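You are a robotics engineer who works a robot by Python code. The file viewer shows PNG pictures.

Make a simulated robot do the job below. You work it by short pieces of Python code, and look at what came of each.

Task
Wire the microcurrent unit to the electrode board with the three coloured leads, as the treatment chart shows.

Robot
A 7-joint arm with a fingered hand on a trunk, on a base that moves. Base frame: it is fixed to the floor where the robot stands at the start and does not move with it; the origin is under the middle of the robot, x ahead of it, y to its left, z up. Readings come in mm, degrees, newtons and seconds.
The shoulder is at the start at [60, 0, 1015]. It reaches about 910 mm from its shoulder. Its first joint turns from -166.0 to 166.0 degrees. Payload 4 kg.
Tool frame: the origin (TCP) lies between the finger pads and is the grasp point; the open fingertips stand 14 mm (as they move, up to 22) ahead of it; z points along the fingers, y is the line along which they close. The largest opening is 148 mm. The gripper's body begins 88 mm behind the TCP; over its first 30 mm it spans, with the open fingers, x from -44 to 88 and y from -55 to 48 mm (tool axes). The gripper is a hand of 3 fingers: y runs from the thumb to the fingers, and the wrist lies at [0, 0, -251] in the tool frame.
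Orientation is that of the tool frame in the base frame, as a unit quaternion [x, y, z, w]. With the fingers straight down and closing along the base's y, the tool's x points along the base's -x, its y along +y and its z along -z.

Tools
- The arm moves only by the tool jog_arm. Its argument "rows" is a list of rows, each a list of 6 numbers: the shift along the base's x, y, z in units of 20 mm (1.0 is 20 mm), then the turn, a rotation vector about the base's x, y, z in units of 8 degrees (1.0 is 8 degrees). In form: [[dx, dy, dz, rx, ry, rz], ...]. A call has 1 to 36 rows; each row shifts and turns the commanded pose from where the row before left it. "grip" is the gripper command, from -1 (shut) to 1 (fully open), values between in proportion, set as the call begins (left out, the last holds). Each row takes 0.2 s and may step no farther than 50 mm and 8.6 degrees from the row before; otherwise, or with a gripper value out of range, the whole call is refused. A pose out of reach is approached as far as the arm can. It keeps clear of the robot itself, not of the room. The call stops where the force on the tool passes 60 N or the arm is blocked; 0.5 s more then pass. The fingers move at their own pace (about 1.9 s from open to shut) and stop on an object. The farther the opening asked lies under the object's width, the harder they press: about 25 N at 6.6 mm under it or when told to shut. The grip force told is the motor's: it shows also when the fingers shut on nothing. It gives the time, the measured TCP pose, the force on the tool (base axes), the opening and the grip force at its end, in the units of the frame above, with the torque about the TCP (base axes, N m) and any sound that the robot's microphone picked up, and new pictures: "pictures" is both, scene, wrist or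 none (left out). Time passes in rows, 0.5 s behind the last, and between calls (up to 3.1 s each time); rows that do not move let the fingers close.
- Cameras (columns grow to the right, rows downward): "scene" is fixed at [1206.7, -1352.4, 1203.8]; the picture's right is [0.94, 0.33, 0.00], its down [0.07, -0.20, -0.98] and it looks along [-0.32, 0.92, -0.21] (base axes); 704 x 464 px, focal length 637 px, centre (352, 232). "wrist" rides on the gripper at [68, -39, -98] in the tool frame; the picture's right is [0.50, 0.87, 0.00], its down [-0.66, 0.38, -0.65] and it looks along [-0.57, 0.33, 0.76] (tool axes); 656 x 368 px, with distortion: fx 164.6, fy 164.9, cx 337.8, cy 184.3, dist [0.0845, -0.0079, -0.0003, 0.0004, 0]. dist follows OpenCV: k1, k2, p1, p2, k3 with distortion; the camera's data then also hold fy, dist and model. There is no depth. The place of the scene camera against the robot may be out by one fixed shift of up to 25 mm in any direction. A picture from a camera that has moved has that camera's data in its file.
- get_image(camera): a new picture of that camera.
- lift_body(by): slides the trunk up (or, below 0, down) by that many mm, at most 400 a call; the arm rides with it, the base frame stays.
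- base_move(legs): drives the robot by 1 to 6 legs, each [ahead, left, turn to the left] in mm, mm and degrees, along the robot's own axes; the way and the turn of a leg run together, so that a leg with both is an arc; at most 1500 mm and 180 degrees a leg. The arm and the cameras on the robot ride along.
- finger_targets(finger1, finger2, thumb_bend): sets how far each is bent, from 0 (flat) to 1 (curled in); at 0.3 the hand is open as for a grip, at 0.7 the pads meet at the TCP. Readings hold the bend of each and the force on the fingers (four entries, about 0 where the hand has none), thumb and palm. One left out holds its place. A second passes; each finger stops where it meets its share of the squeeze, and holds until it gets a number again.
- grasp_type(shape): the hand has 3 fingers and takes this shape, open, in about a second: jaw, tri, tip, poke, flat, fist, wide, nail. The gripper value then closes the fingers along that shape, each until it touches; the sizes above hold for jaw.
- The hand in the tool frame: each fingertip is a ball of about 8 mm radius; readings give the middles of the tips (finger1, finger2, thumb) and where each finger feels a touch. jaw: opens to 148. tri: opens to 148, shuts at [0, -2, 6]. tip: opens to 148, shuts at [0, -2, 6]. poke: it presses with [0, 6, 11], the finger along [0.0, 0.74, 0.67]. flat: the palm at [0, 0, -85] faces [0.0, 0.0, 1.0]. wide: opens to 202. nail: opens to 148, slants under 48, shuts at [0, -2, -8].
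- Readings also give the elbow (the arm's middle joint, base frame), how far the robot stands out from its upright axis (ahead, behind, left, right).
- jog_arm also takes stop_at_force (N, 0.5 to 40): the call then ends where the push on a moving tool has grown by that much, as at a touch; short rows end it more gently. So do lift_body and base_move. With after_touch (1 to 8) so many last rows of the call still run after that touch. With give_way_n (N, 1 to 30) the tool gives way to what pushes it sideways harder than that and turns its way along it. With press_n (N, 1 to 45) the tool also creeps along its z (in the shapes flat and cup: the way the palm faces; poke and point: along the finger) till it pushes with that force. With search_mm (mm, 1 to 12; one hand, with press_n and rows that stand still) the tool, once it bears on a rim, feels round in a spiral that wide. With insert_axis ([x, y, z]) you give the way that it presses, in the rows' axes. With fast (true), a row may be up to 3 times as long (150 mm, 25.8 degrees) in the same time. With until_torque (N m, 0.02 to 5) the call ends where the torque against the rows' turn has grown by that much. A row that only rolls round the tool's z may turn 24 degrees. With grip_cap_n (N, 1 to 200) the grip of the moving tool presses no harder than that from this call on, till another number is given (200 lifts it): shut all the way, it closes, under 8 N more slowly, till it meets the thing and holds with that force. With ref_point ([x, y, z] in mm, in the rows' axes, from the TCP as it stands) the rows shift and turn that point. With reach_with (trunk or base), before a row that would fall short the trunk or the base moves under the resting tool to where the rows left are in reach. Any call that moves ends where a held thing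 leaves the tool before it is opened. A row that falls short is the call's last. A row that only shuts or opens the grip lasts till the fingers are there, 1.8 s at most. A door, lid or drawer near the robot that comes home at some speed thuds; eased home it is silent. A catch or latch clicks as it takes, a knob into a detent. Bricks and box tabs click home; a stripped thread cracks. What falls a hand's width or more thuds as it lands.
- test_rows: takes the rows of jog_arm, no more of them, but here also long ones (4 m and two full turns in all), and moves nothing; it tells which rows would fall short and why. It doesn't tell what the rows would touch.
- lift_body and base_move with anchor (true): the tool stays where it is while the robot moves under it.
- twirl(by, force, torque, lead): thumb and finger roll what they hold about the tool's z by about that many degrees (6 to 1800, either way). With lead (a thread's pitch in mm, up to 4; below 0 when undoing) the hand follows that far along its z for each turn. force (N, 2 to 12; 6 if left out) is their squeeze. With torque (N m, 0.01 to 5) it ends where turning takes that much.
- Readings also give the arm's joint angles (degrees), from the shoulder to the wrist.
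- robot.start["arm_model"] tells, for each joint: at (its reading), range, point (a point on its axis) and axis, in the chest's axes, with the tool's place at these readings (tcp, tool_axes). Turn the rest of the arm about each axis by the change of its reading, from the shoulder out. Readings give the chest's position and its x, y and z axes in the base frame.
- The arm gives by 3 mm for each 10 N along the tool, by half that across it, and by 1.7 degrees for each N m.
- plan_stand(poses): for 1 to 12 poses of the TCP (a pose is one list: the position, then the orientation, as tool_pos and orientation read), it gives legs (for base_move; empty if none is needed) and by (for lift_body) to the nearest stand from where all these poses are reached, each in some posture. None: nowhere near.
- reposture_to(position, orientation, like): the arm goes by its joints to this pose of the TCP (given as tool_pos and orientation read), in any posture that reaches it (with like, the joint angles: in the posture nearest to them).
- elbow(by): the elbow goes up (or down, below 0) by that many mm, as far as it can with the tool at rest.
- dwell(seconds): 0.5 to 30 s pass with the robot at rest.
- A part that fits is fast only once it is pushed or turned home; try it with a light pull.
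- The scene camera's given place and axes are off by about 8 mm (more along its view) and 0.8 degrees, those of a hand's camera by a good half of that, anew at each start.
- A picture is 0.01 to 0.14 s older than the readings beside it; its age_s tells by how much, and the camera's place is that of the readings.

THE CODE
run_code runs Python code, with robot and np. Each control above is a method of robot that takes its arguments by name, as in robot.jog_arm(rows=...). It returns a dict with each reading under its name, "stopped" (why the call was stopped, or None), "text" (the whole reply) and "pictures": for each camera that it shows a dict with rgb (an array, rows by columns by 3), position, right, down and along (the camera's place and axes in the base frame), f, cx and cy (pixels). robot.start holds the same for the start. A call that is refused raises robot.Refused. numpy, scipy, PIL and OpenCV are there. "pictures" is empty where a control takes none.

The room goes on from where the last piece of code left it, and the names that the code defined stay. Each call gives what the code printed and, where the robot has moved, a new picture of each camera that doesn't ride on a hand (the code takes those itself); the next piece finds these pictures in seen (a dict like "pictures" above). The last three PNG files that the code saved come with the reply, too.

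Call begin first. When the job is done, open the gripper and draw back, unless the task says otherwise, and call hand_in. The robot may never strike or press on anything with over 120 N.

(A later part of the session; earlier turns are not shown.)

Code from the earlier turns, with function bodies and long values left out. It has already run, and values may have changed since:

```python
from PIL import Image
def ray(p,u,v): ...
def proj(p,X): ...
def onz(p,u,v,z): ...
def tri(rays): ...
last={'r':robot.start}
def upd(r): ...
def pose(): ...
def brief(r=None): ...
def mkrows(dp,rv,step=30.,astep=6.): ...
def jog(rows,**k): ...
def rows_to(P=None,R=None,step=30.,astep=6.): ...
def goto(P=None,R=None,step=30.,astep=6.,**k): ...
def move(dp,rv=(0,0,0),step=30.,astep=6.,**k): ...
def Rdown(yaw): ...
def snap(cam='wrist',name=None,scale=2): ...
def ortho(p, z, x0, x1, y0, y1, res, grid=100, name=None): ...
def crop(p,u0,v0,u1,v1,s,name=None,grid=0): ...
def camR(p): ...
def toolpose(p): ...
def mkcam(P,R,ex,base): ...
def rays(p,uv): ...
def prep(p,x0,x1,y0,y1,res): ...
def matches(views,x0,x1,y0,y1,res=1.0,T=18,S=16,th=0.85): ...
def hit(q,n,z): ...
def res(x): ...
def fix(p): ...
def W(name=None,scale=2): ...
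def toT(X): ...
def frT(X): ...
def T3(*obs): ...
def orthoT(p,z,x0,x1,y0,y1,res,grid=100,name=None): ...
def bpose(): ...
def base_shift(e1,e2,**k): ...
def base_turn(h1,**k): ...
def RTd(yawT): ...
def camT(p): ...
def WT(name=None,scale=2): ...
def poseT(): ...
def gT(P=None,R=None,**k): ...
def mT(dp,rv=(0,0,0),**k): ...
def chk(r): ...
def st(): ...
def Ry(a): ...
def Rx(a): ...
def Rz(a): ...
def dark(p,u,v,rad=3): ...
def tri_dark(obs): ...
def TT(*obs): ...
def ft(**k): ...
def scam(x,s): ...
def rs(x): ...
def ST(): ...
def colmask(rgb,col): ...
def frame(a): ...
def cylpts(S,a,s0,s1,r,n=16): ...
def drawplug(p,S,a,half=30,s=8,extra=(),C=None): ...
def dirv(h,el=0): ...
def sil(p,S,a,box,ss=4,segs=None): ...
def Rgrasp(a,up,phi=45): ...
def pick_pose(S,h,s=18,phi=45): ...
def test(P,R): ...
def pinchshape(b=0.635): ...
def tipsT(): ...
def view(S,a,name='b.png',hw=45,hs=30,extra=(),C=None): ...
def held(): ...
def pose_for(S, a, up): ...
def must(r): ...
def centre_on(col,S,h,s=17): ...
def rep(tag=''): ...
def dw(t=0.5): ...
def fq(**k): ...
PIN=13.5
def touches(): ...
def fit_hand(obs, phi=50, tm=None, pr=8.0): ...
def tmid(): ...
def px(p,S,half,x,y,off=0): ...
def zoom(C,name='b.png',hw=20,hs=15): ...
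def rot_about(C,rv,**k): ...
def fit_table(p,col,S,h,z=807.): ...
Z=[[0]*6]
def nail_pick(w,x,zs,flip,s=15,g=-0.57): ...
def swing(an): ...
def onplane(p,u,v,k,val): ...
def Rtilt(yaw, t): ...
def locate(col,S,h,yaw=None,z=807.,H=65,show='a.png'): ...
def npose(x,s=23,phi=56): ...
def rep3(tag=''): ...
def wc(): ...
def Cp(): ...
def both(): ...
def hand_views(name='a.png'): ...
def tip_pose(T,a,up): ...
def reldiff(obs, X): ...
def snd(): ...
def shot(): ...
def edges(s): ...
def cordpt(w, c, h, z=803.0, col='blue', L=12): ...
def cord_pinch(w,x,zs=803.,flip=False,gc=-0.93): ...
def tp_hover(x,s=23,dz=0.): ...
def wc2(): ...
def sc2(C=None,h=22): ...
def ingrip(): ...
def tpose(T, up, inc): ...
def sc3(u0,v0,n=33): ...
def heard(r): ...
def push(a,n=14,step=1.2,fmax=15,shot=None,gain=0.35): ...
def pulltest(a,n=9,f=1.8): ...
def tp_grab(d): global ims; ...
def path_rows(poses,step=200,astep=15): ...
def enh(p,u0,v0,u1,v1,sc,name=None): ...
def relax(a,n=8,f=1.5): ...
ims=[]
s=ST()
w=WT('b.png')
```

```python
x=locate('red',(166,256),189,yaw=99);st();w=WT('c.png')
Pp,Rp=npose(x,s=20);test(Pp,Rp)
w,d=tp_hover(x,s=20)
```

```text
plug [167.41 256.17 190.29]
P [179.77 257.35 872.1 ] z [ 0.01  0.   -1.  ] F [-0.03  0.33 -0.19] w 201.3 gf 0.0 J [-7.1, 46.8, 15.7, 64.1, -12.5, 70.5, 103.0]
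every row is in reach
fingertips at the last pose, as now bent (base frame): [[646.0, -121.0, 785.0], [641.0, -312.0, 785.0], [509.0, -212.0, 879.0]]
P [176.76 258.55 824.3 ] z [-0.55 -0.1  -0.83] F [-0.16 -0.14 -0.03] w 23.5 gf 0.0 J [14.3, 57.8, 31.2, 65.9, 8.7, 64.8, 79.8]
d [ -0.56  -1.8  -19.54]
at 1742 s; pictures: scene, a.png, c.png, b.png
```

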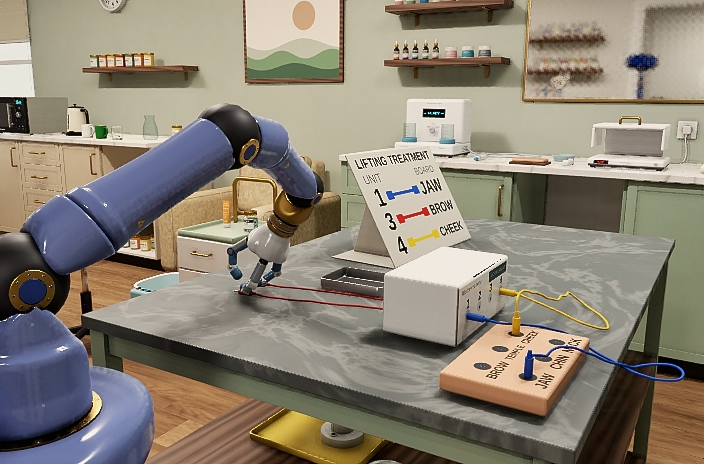

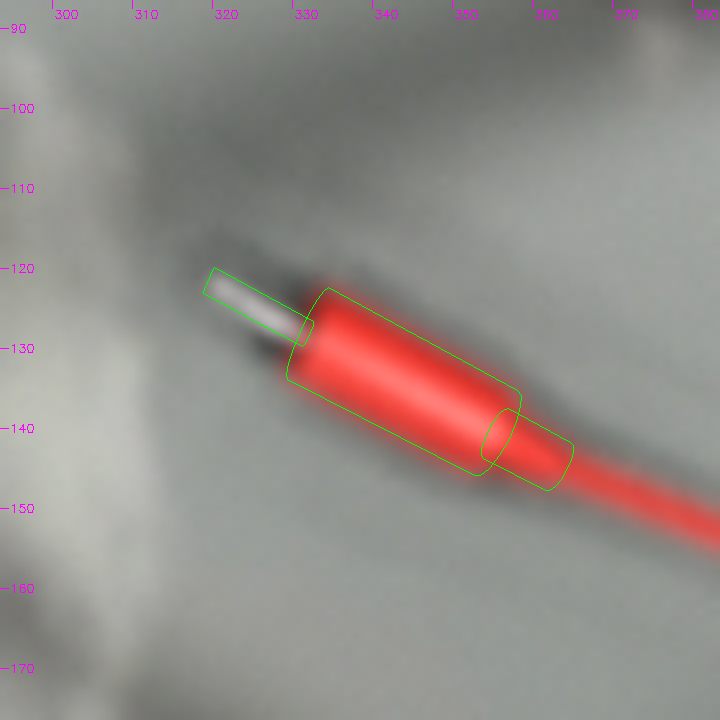

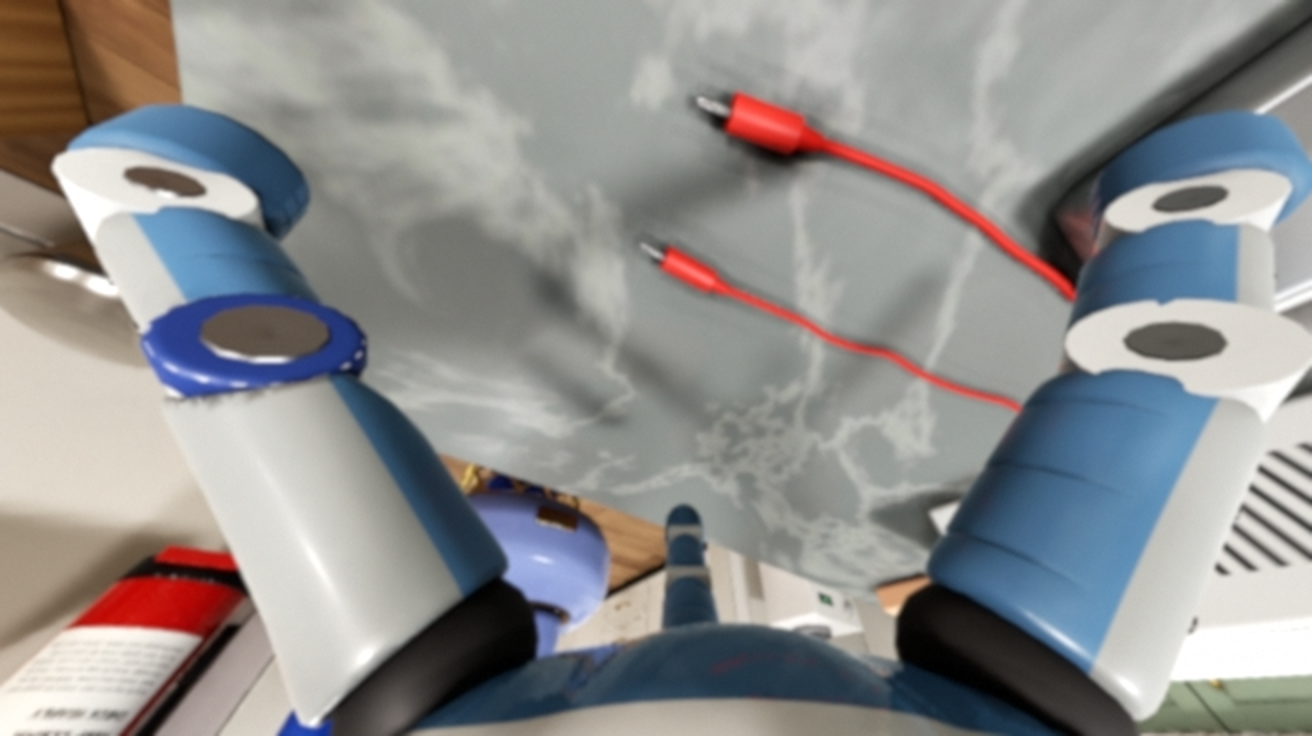

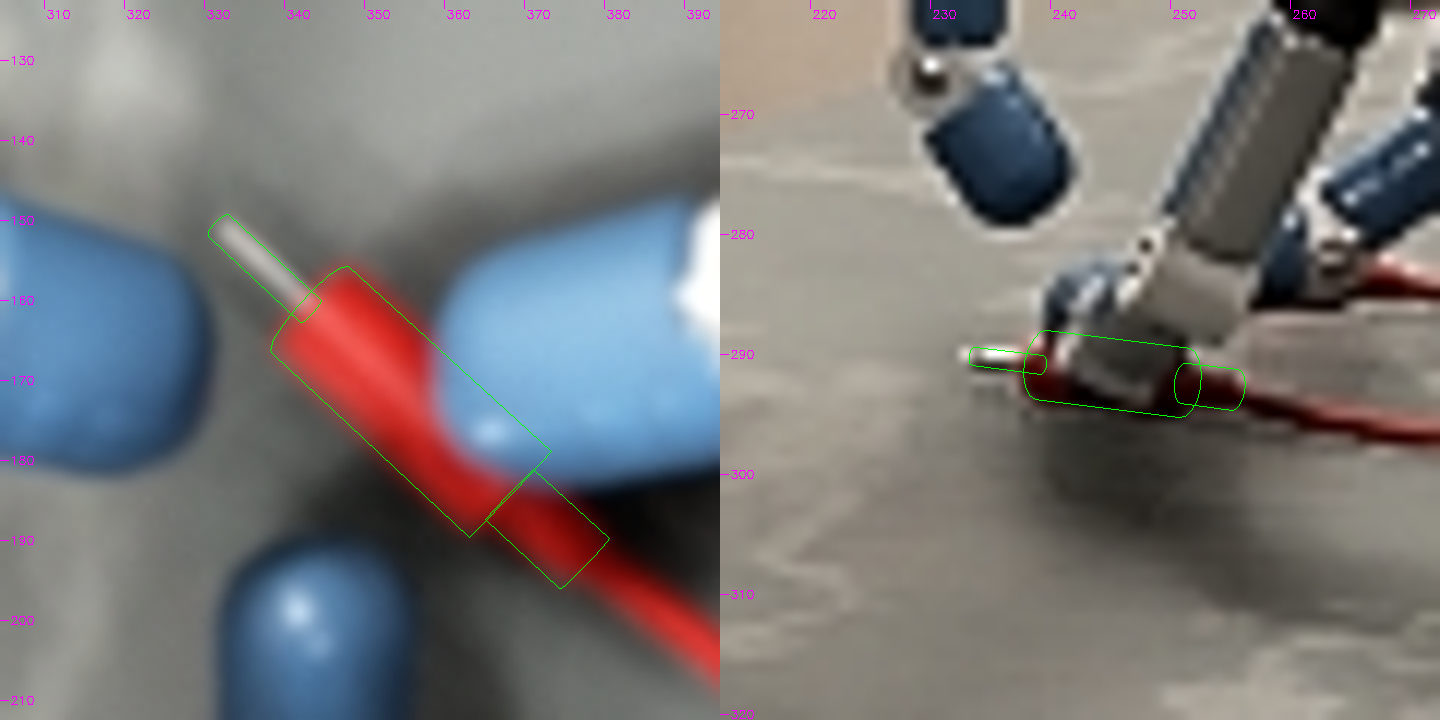

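```python
def tp_grab(d):
    global ims
    must(mT([d[0],d[1],0],step=2));mT([0,0,-24],step=1,stop_at_force=2.5);rep3('touch')
    jog(Z*3,grip=-0.78,grip_cap_n=8);jog(Z*3,press_n=2.5,insert_axis=[0,0,-1]);rep3('press')
    for g in (-0.86,-0.93):
        jog(Z*3,grip=g,grip_cap_n=8);rep3(g)
    ims=[];wc2()
    for i in range(3): must(mT([0,0,5],step=2.5))
    rep3('lift');wc2()
    jog(Z*3,grip=-1,grip_cap_n=11);dw(1);rep3(11);wc2()
    must(mT([0,0,15],step=5));rep3('up');wc2()
    Image.fromarray(np.hstack(ims)).save('a.png')
tp_grab([-0.6,-1.5])
```

```text
! stopped in row 18: the force on the tool changed by as much as was asked; the commanded pose now lies on the row's line, as far along as the tool got
touch z 807.9999999999999 F [ 0.47 -0.31  1.3 ] tips [[17.0, 9.4, -8.3], [-17.5, 9.4, -9.0], [0.1, -19.4, -8.5]] ff [0.7, 0.7, 0.1] 0.0 touch [[35.0, 24.7, -7.3], [-34.9, 25.7, -6.5], None] w 23.6 0.1
press z 808.1999999999999 F [-0.03 -0.05  1.57] tips [[14.6, 7.8, -9.2], [-13.8, 8.3, -8.8], [0.7, -16.8, -7.9]] ff [1.0, 1.0, 0.0] 0.1 touch [[32.0, 23.6, -7.1], [-32.0, 22.5, -7.2], None] w 16.8 0.0
-0.86 z 807.7999999999998 F [0.18 0.18 0.97] tips [[11.9, 6.5, -9.8], [-12.0, 5.0, -9.0], [-0.5, -10.9, -10.3]] ff [5.3, 5.1, 0.0] 1.9 touch [[4.4, 7.1, -3.8], [-5.2, 7.2, -2.2], [-0.5, -4.7, -2.4]] w 12.2 6.7
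-0.93 z 807.7999999999998 F [-0.23 -0.12  0.87] tips [[11.9, 6.5, -9.8], [-11.7, 5.9, -9.0], [-0.5, -10.9, -10.3]] ff [6.9, 6.4, 0.0] 3.0 touch [[6.4, 7.4, -2.9], [-4.4, 6.8, -2.6], [0.0, -5.4, -3.9]] w 12.1 7.5
lift z 819.7999999999998 F [-1.35  0.12  0.1 ] tips [[11.9, 6.5, -9.8], [-11.7, 5.9, -9.0], [-0.3, -10.4, -10.2]] ff [7.4, 7.0, 0.0] 1.3 touch [[5.9, 7.3, -3.1], [-4.8, 6.9, -3.0], [0.8, -4.9, -2.8]] w 11.3 8.2
11 z 819.6999999999999 F [ 0.16  0.18 -0.1 ] tips [[11.9, 6.5, -9.8], [-11.7, 5.9, -9.0], [-0.8, -10.2, -9.6]] ff [11.0, 10.7, 0.0] 3.0 touch [[4.7, 7.6, -4.4], [-5.3, 6.1, -3.9], [0.0, -4.1, -2.9]] w 11.0 10.7
up z 835.2999999999998 F [ 0.08 -0.39 -0.5 ] tips [[11.9, 6.5, -9.8], [-11.7, 5.9, -9.0], [-0.8, -10.2, -9.6]] ff [10.7, 10.5, 0.0] 2.9 touch [[6.0, 6.8, -3.4], [-5.4, 6.8, -4.7], [0.0, -4.9, -3.5]] w 10.8 11.1
at 1757 s; pictures: scene, a.png
```

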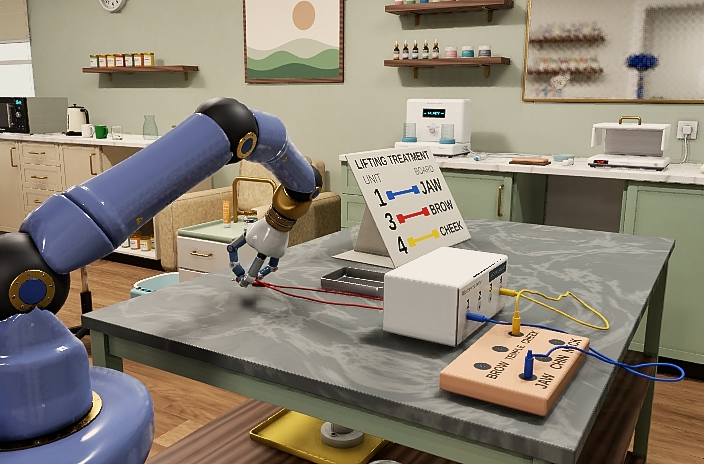

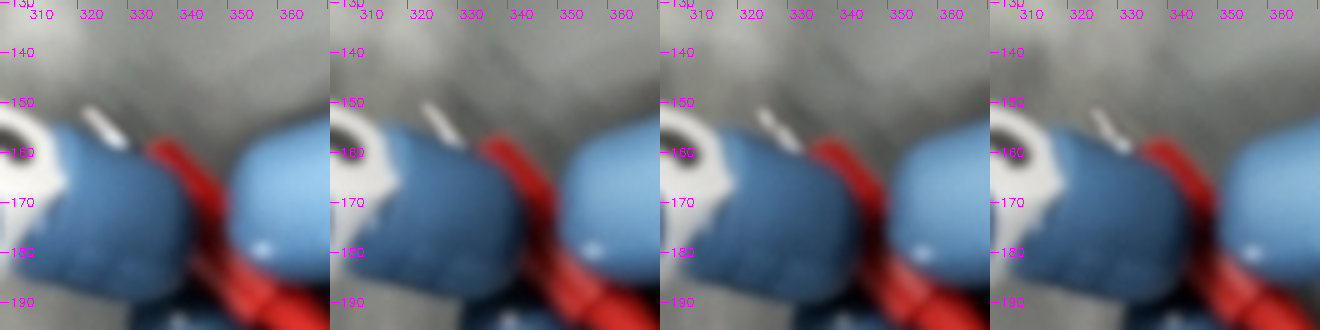

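```python
s=ST();Image.fromarray(s['rgb']).resize((1408,928)).save('s.png')
w=WT();Image.fromarray(w['rgb']).resize((1312,736)).save('w.png')
```

```text
at 1757 s; pictures: s.png, w.png
```

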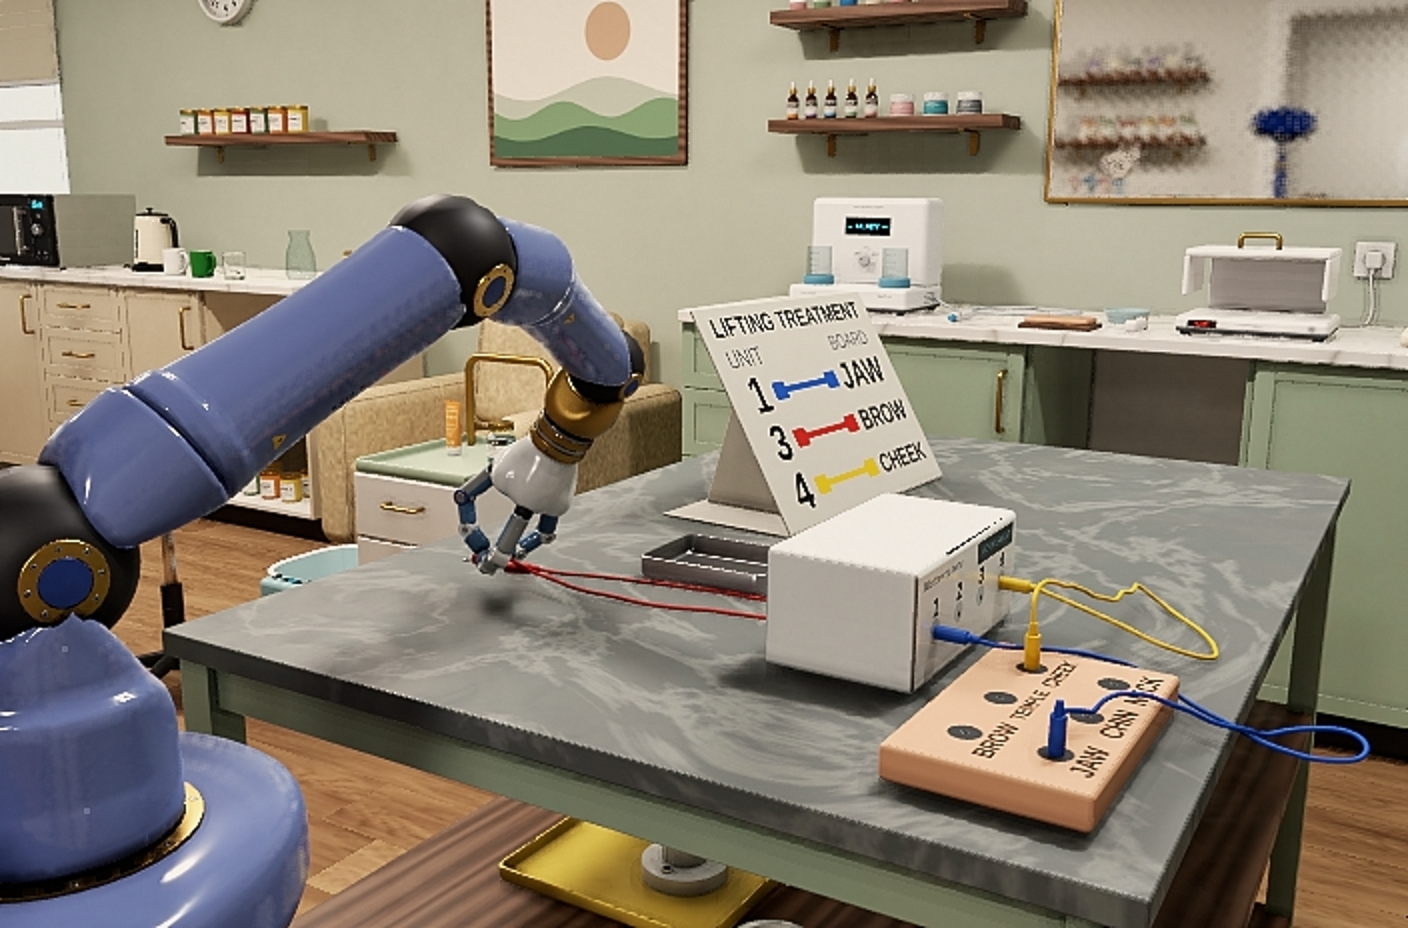

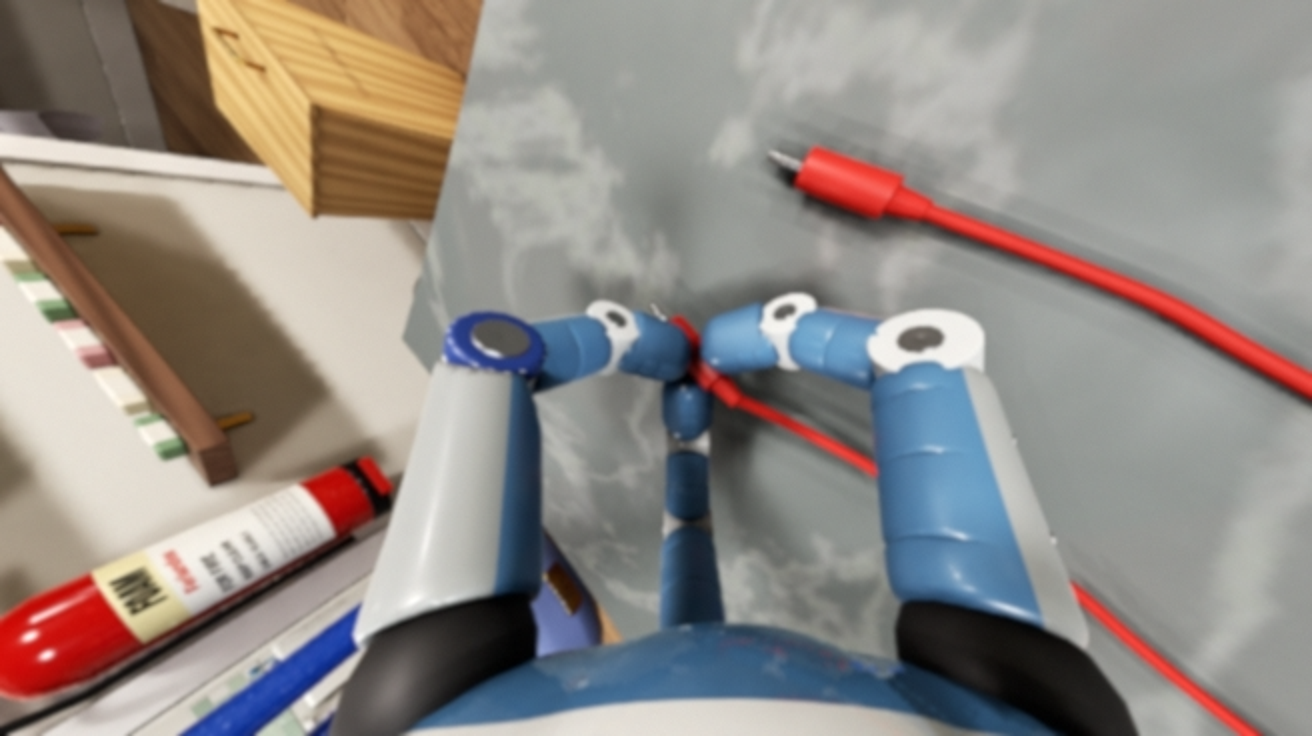

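```python
P,R=poseT();print(P,R.apply([0,0,1]),bpose(),last['r']['joint angles'])
UR=dirv(200)
R1_=Rgrasp(dirv(205,-20),dirv(205,70),44)
R2_=Rgrasp(dirv(205,-50),dirv(205,40),44)
R3_=Rgrasp(dirv(200,-79),dirv(200,11),44)
print(robot.test_rows(rows=path_rows([([220,170,860],R1_),([300,130,880],R2_),([450,120,900],R3_)]))['text'])
ims=[];wc2()
must(gT([220,170,860],R1_,step=6,astep=2.5));dw();rep3();wc2();st()
Image.fromarray(np.hstack(ims)).save('a.png')
w=WT();Image.fromarray(w['rgb']).resize((1312,736)).save('w.png')
```

```text
[174.88 256.82 835.3 ] [-0.55 -0.1  -0.83] (array([ 329.27, -368.55]), np.float64(89.67315597000591)) [14.3, 56.1, 31.0, 66.8, 9.4, 65.4, 80.1]
every row is in reach
fingertips at the last pose, as now bent (base frame): [[829.0, -395.0, 912.0], [832.0, -419.0, 912.0], [816.0, -409.0, 904.0]]
 z 862.7999999999998 F [ 0.14  0.11 -0.2 ] tips [[11.9, 6.5, -9.8], [-11.7, 5.9, -9.0], [0.6, -11.5, -10.0]] ff [10.7, 10.6, 0.1] 2.6 touch [[5.0, 8.1, -4.4], [-5.0, 7.5, -4.5], [-0.3, -4.9, -2.6]] w 10.9 10.9
P [220.94 171.43 862.8 ] z [-0.4  -0.18 -0.9 ] F [ 0.14  0.11 -0.2 ] w 10.9 gf 10.9 J [19.6, 41.5, 31.6, 86.0, 4.8, 65.6, 69.5]
   > touch: [[5.0, 8.1, -4.4], [-5.0, 7.5, -4.5], [-0.3, -4.9, -2.6]]
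at 1761 s; pictures: scene, a.png, w.png
```

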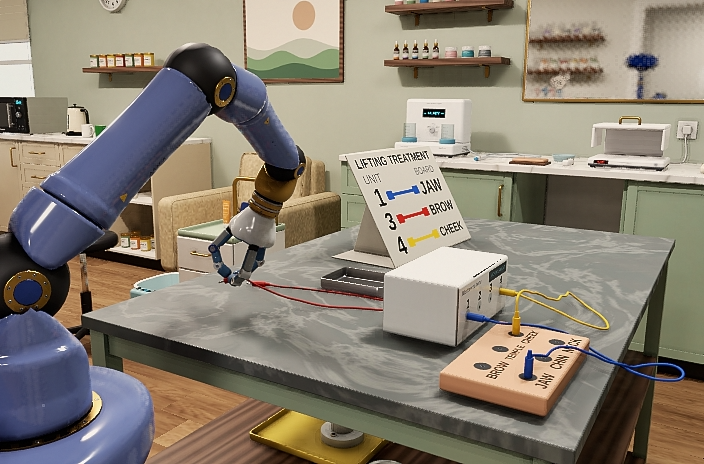

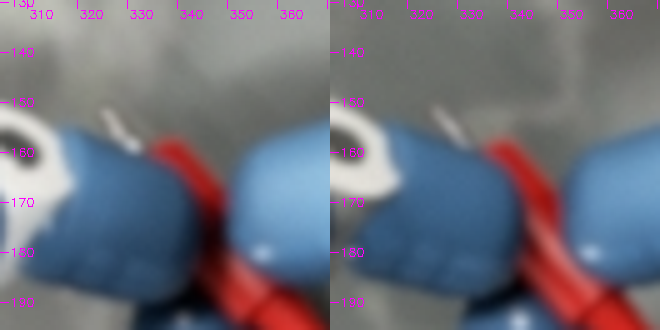

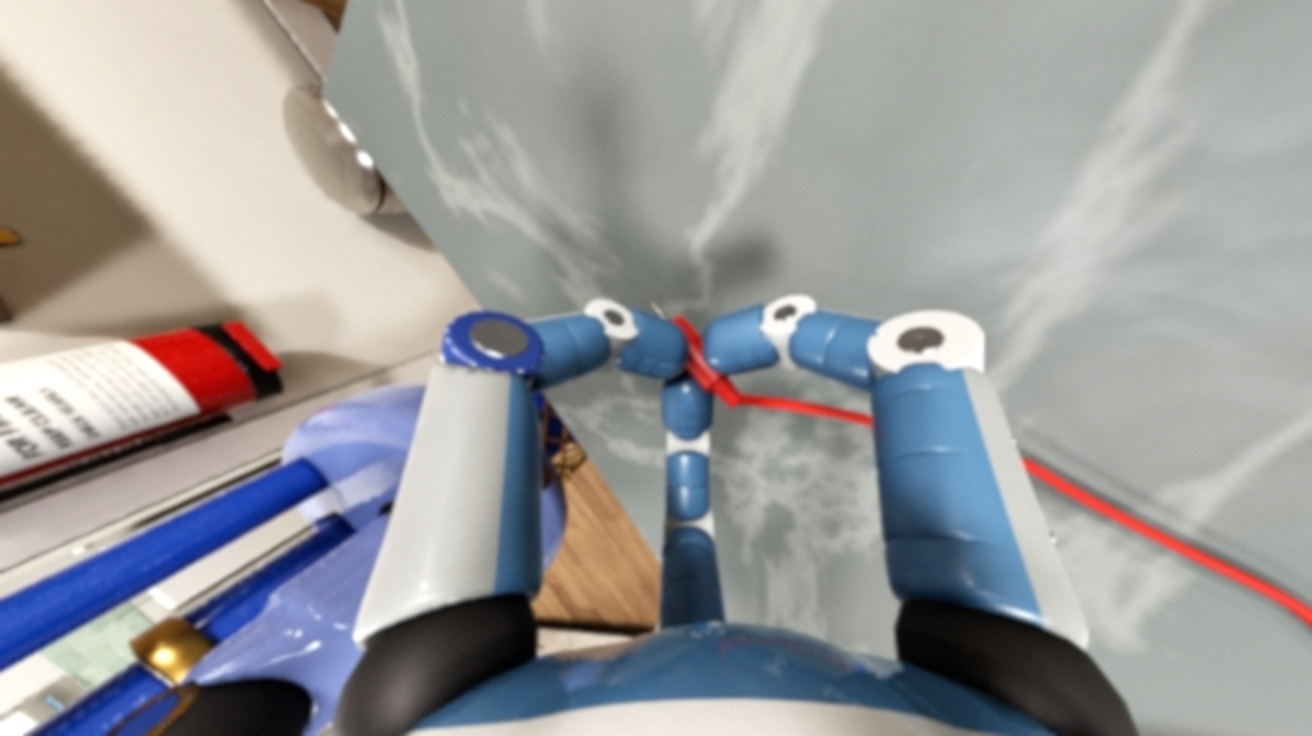

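```python
must(gT([310,130,875],Rgrasp(dirv(215,-45),dirv(215,45),44),step=6,astep=2.5));dw();rep3();wc2()
must(gT([420,120,885],Rgrasp(dirv(215,-60),dirv(215,30),44),step=6,astep=2.5));dw();rep3();wc2();st()
Image.fromarray(np.hstack(ims)).save('a.png')
w=WT();Image.fromarray(w['rgb']).resize((1312,736)).save('w.png')
```

```text
z 873.5999999999999 F [-0.37  0.31 -0.12] tips [[11.9, 6.5, -9.8], [-10.4, 6.1, -9.4], [-0.6, -9.7, -10.0]] ff [11.0, 10.7, 0.0] 1.5 touch [[5.0, 7.9, -4.1], [-4.8, 7.8, -5.3], [0.3, -5.3, -3.1]] w 10.5 11.3
 z 885.5999999999999 F [-0.05 -0.09 -0.31] tips [[10.6, 6.8, -9.3], [-11.2, 7.0, -8.8], [-0.6, -9.7, -10.0]] ff [10.5, 10.8, 0.0] 1.2 touch [[6.1, 7.4, -6.2], [-5.0, 8.0, -6.2], [0.1, -5.1, -3.6]] w 10.8 11.3
P [419.15 120.53 885.6 ] z [ 0.2   0.13 -0.97] F [-0.05 -0.09 -0.31] w 10.8 gf 11.3 J [22.5, 16.1, 19.7, 114.5, -23.9, 43.9, 66.9]
   > touch: [[6.1, 7.4, -6.2], [-5.0, 8.0, -6.2], [0.1, -5.1, -3.6]]
at 1770 s; pictures: scene, a.png, w.png
```

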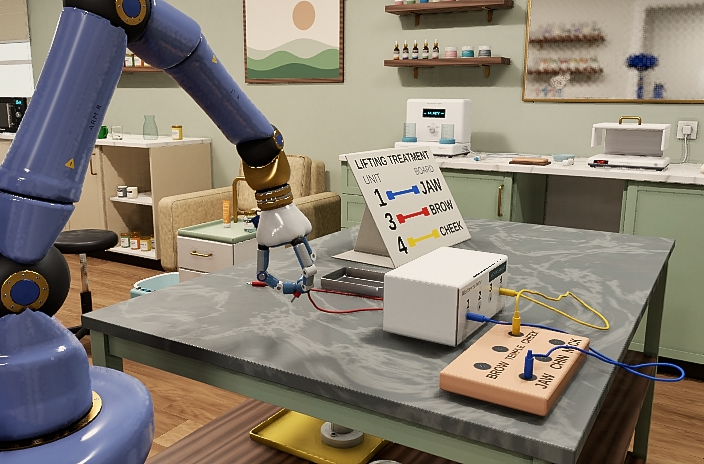

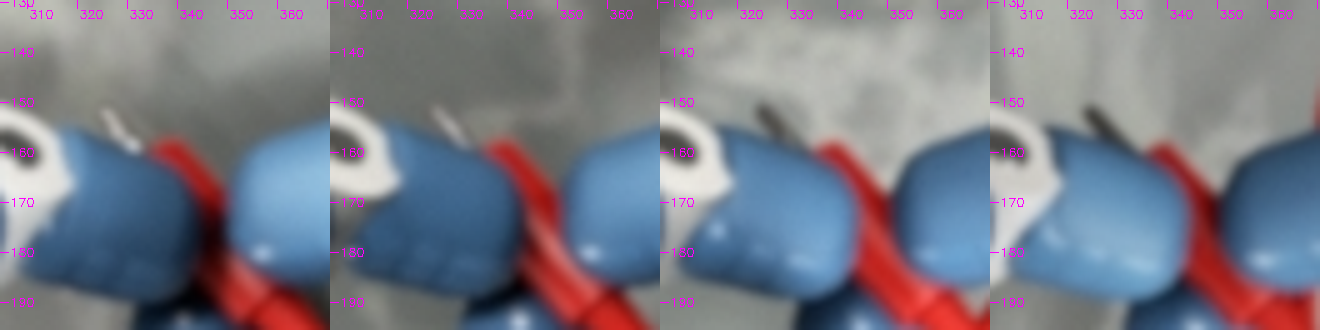

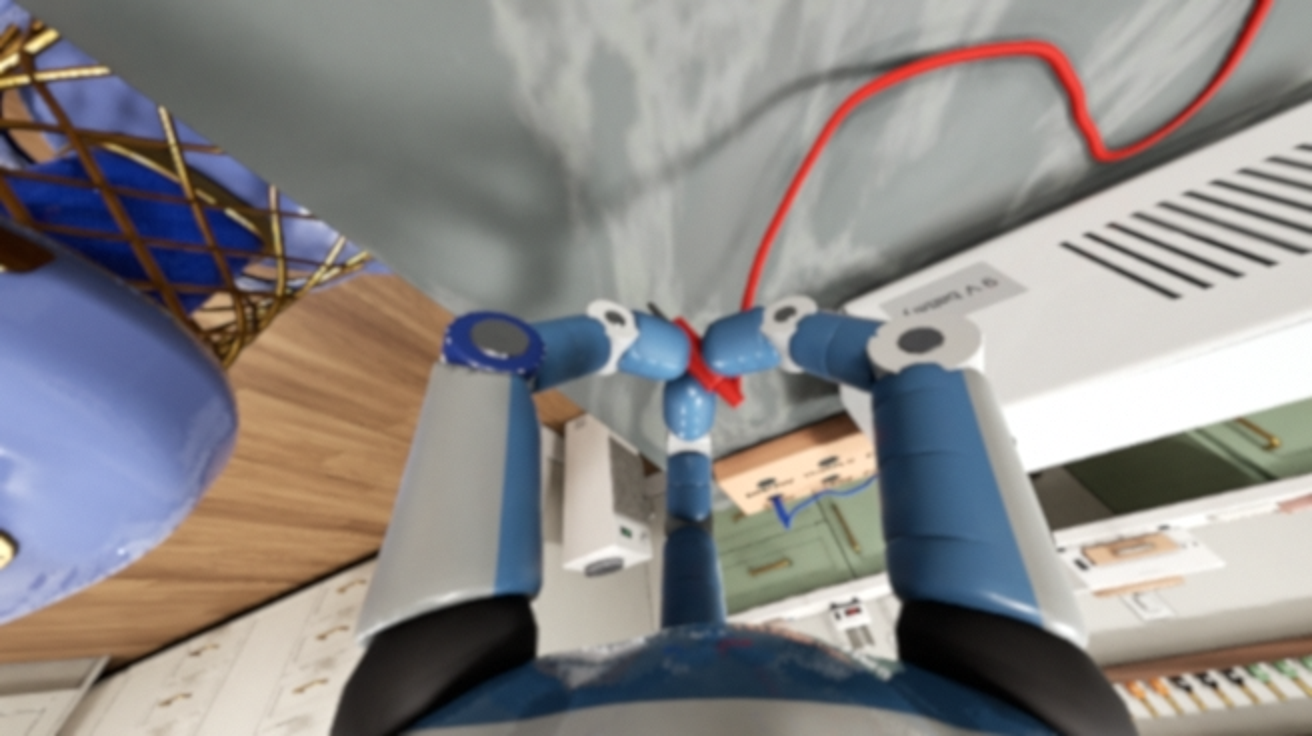

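```python
ims=[]
must(gT([540,110,892],Rgrasp(dirv(208,-72),dirv(208,18),44),step=6,astep=2.5));dw();rep3();wc2();st()
r=base_shift(560,-385,anchor=True);dw();rep3();wc2();st()
Image.fromarray(np.hstack(ims)).save('a.png')
w=WT();Image.fromarray(w['rgb']).resize((1312,736)).save('w.png')
```

```text
z 892.2999999999998 F [ 0.    0.   -0.13] tips [[11.5, 4.7, -8.3], [-10.8, 4.7, -7.9], [-0.1, -6.9, -11.8]] ff [9.2, 9.3, 0.0] 5.7 touch [[4.0, 6.2, -3.0], [-5.3, 5.5, -3.5], [0.4, -0.5, -6.1]] w 7.3 10.9
P [539.5  110.33 892.3 ] z [ 0.39  0.21 -0.9 ] F [ 0.    0.   -0.13] w 7.3 gf 10.9 J [24.5, 14.7, 8.6, 118.1, -37.9, 34.1, 74.7]
   > touch: [[4.0, 6.2, -3.0], [-5.3, 5.5, -3.5], [0.4, -0.5, -6.1]]
base (array([ 559.28, -383.86]), np.float64(89.58429963325081)) None [551.0, 325.0, 325.0, 301.0]
 z 891.4999999999999 F [ 0.28  0.13 -0.23] tips [[11.5, 4.7, -8.3], [-10.8, 4.7, -7.9], [-0.1, -6.9, -11.8]] ff [9.4, 9.3, 0.0] 5.7 touch [[4.8, 6.2, -3.1], [-4.9, 6.3, -3.2], [-0.1, -1.2, -6.4]] w 7.3 10.9
P [539.73 109.25 891.5 ] z [ 0.39  0.21 -0.9 ] F [ 0.28  0.13 -0.23] w 7.3 gf 10.9 J [-0.3, 17.8, 19.8, 114.6, -41.6, 52.0, 108.2]
   > touch: [[4.8, 6.2, -3.1], [-4.9, 6.3, -3.2], [-0.1, -1.2, -6.4]]
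at 1781 s; pictures: scene, a.png, w.png
```

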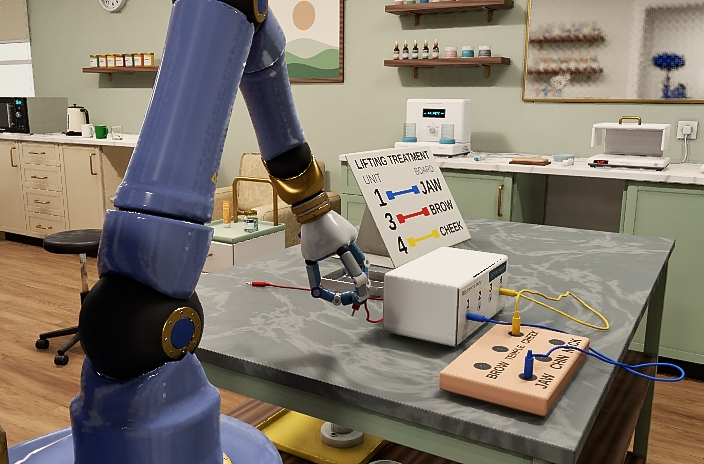

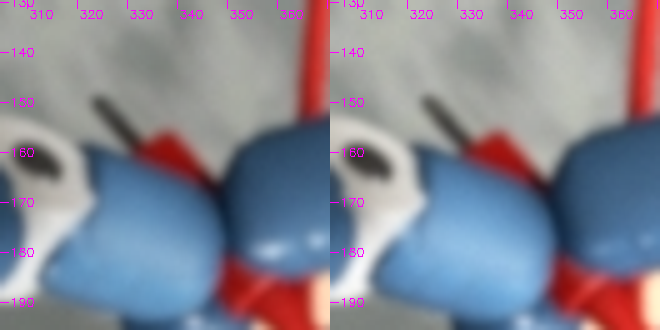

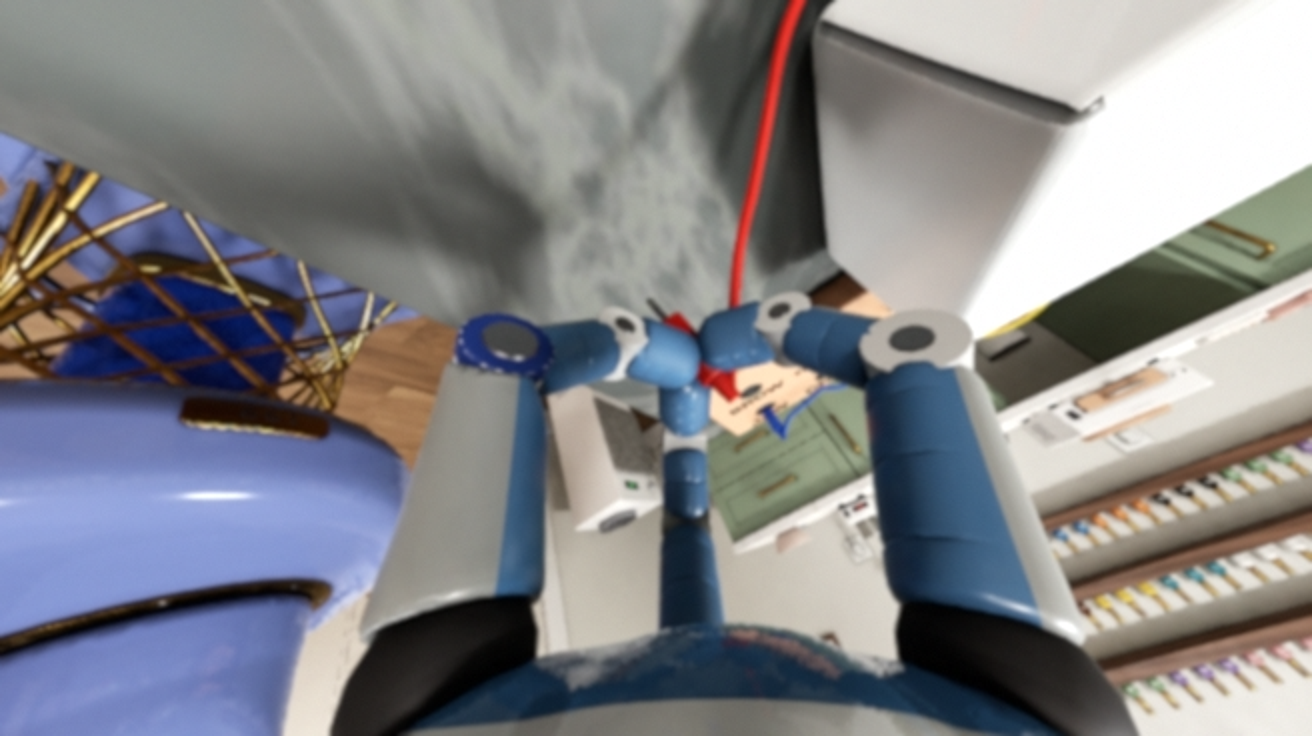

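```python
ims=[]
Rf=Rgrasp(dirv(203,-79),dirv(203,11),44)
P0,R0=poseT()
for k,(P,R) in enumerate([([590,108,888],None),([640,106,886],None),([685,108,888],Rf),([725,105,888],None)]):
    must(gT(P,R,step=4,astep=1.5));dw(0.5);rep3();wc2()
    if last['r']['grip_width']<5.5: print('narrow!');break
st()
Image.fromarray(np.hstack(ims)).save('a.png')
w,s=hand_views('b.png')
Image.fromarray(w['rgb']).resize((1312,736)).save('w.png')
```

```text
z 887.6999999999999 F [ 0.26 -0.32 -0.32] tips [[11.5, 4.7, -8.3], [-10.8, 4.7, -7.9], [0.4, -6.4, -11.9]] ff [9.2, 9.2, 0.0] 5.7 touch [[5.0, 6.4, -2.5], [-5.8, 6.5, -2.9], [-0.4, -1.2, -5.9]] w 7.3 11.4
 z 886.5999999999999 F [ 0.34  0.06 -0.43] tips [[11.5, 4.7, -8.3], [-10.8, 4.7, -7.9], [0.4, -6.4, -11.9]] ff [9.3, 9.2, 0.0] 5.7 touch [[5.3, 7.1, -2.5], [-5.2, 6.4, -2.5], [-0.5, -0.6, -6.0]] w 7.1 10.7
 z 887.2999999999998 F [-0.1   0.04 -0.18] tips [[11.5, 4.7, -8.3], [-10.8, 4.7, -7.9], [0.4, -6.4, -11.9]] ff [9.3, 9.0, 0.0] 5.8 touch [[4.3, 6.4, -2.8], [-5.1, 5.2, -3.0], [0.0, -1.8, -5.7]] w 7.1 11.1
 z 889.1999999999999 F [-0.42 -0.09 -0.27] tips [[11.5, 4.7, -8.3], [-10.8, 4.7, -7.9], [0.4, -6.4, -11.9]] ff [9.3, 9.0, 0.1] 5.8 touch [[5.6, 6.0, -2.5], [-5.6, 6.1, -3.2], [0.1, -1.1, -5.4]] w 7.1 11.5
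P [726.85 104.76 889.2 ] z [ 0.5   0.22 -0.84] F [-0.42 -0.09 -0.27] w 7.1 gf 11.5 J [12.0, 15.8, 6.5, 120.1, -52.3, 38.8, 100.9]
   > touch: [[5.6, 6.0, -2.5], [-5.6, 6.1, -3.2], [0.1, -1.1, -5.4]]
at 1794 s; pictures: scene, a.png, b.png, w.png
```

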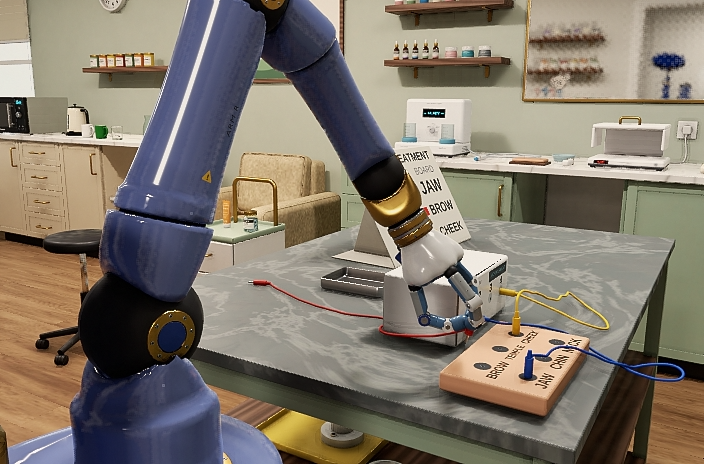

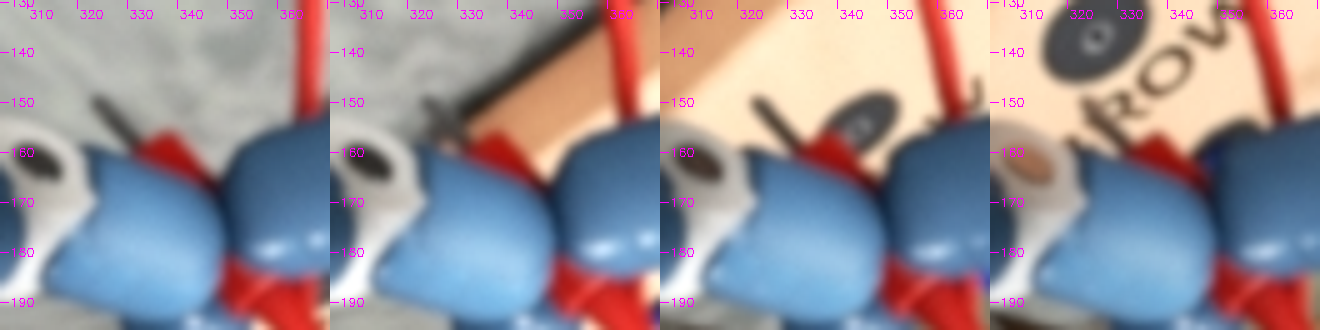

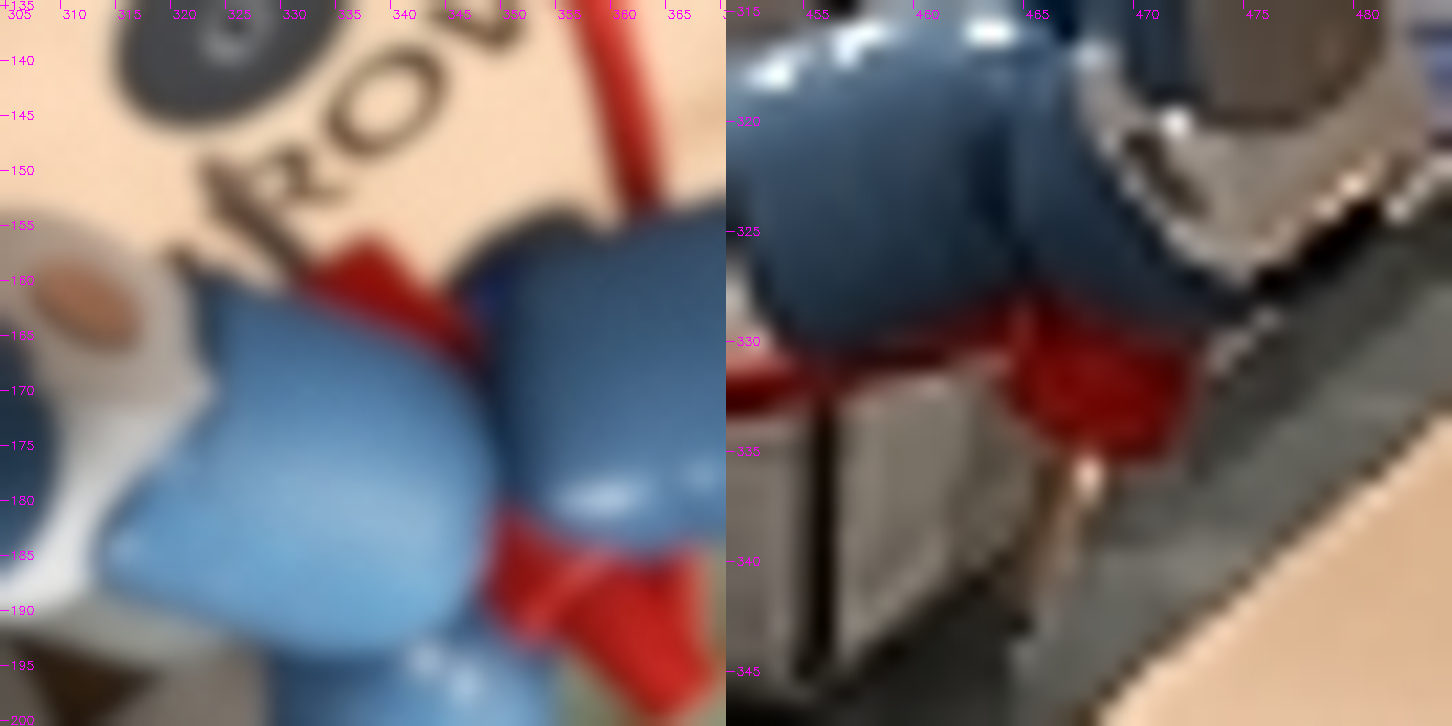

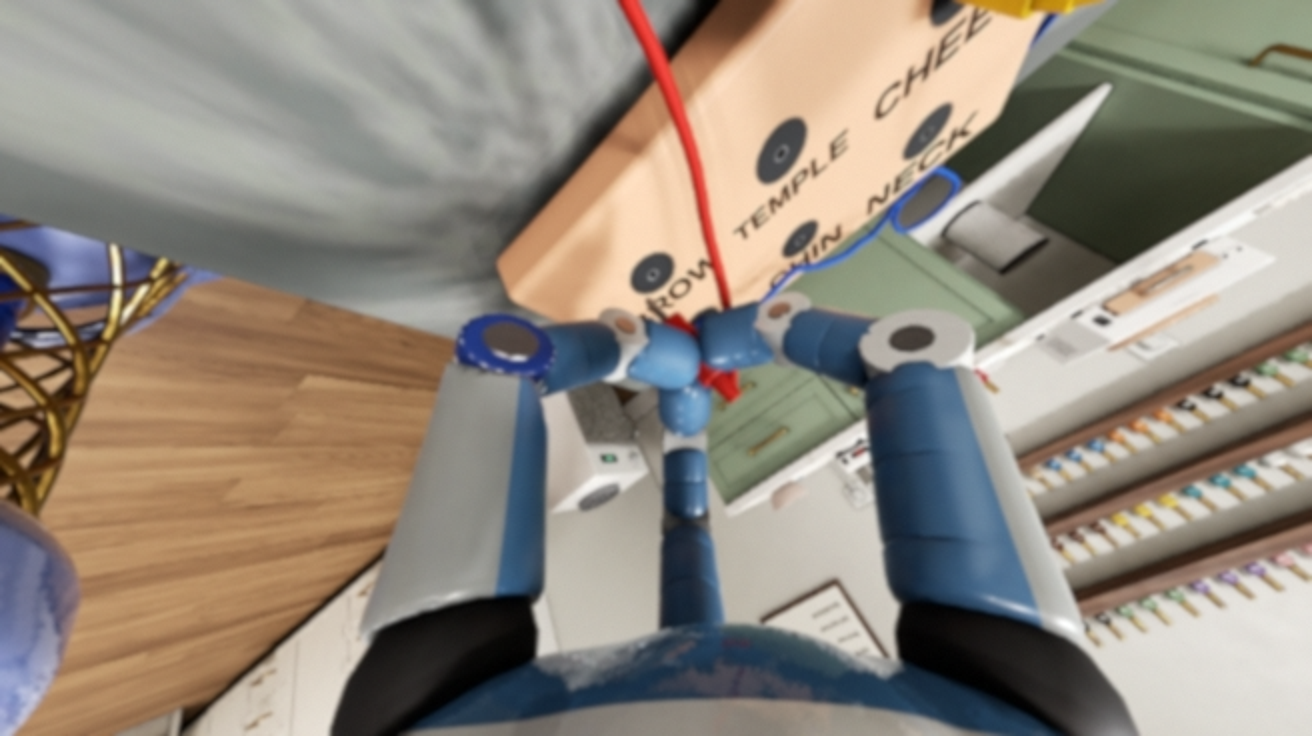

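```python
St,at=fit_hand([(w,w,-PIN,323.4,149.3),(s,w,-PIN,465.3,342.2),(s,w,0,468.0,334.3),(w,w,28,354,187)],phi=40,tm=None)
ingrip();print(held(), held()[0]+held()[1]*PIN)
view(*held(),name='b.png',hw=36,hs=20);
```

```text
S [  0.29 -10.71   9.78] phi,yaw [40.5  -1.29] sd [0.62 0.44 0.81 1.94 1.54] rms 0.9 shift [-0.63 -0.2   0.02]
s 24.0 up 0.2 side 10.7 r 10.7
s 23.2 up -0.5 side -11.6 r 11.6
s 19.3 up 10.8 side -0.5 r 10.8
(array([723.31, 103.6 , 875.18]), array([-0.12, -0.07, -0.99])) [721.75 102.64 861.81]
at 1794 s; pictures: b.png
```

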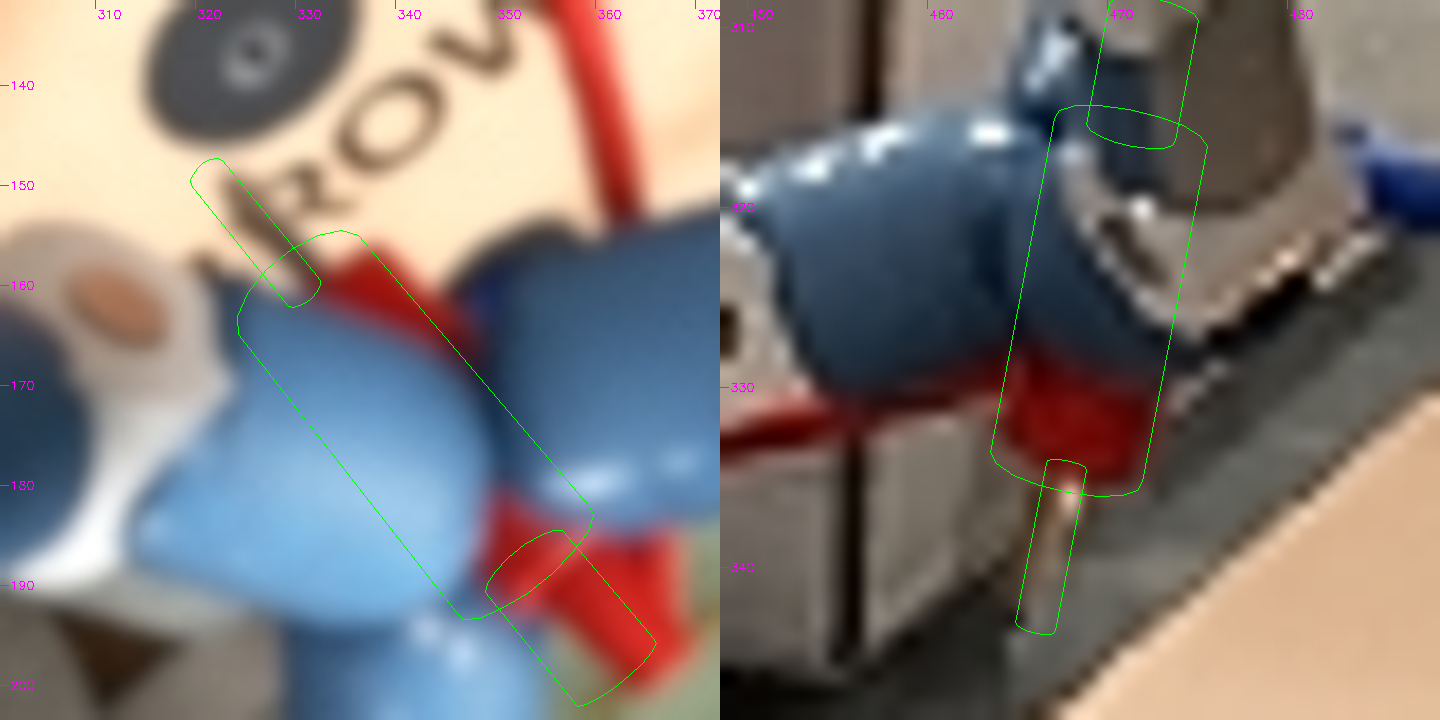

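```python
UR=dirv(203)
P,R=tpose([745.5,107.3,831.5+14],UR,10);print(P,R.apply([0,0,1]))
must(gT(P+[0,0,8],R,step=3,astep=1));must(gT(P,R,step=2));dw();rep3()
w,s=zoom(np.array([745.5,107.3,840]),'a.png',20,15)
```

```text
[751.82 109.36 872.64] [ 0.46  0.23 -0.86]
 z 872.5999999999999 F [-0.28  0.04  0.03] tips [[11.5, 4.7, -8.3], [-10.8, 4.7, -7.9], [0.4, -6.4, -11.9]] ff [9.2, 9.1, 0.0] 5.7 touch [[4.3, 5.9, -2.9], [-5.0, 6.0, -2.8], [-0.2, -1.2, -6.1]] w 7.1 11.0
at 1798 s; pictures: scene, a.png
```

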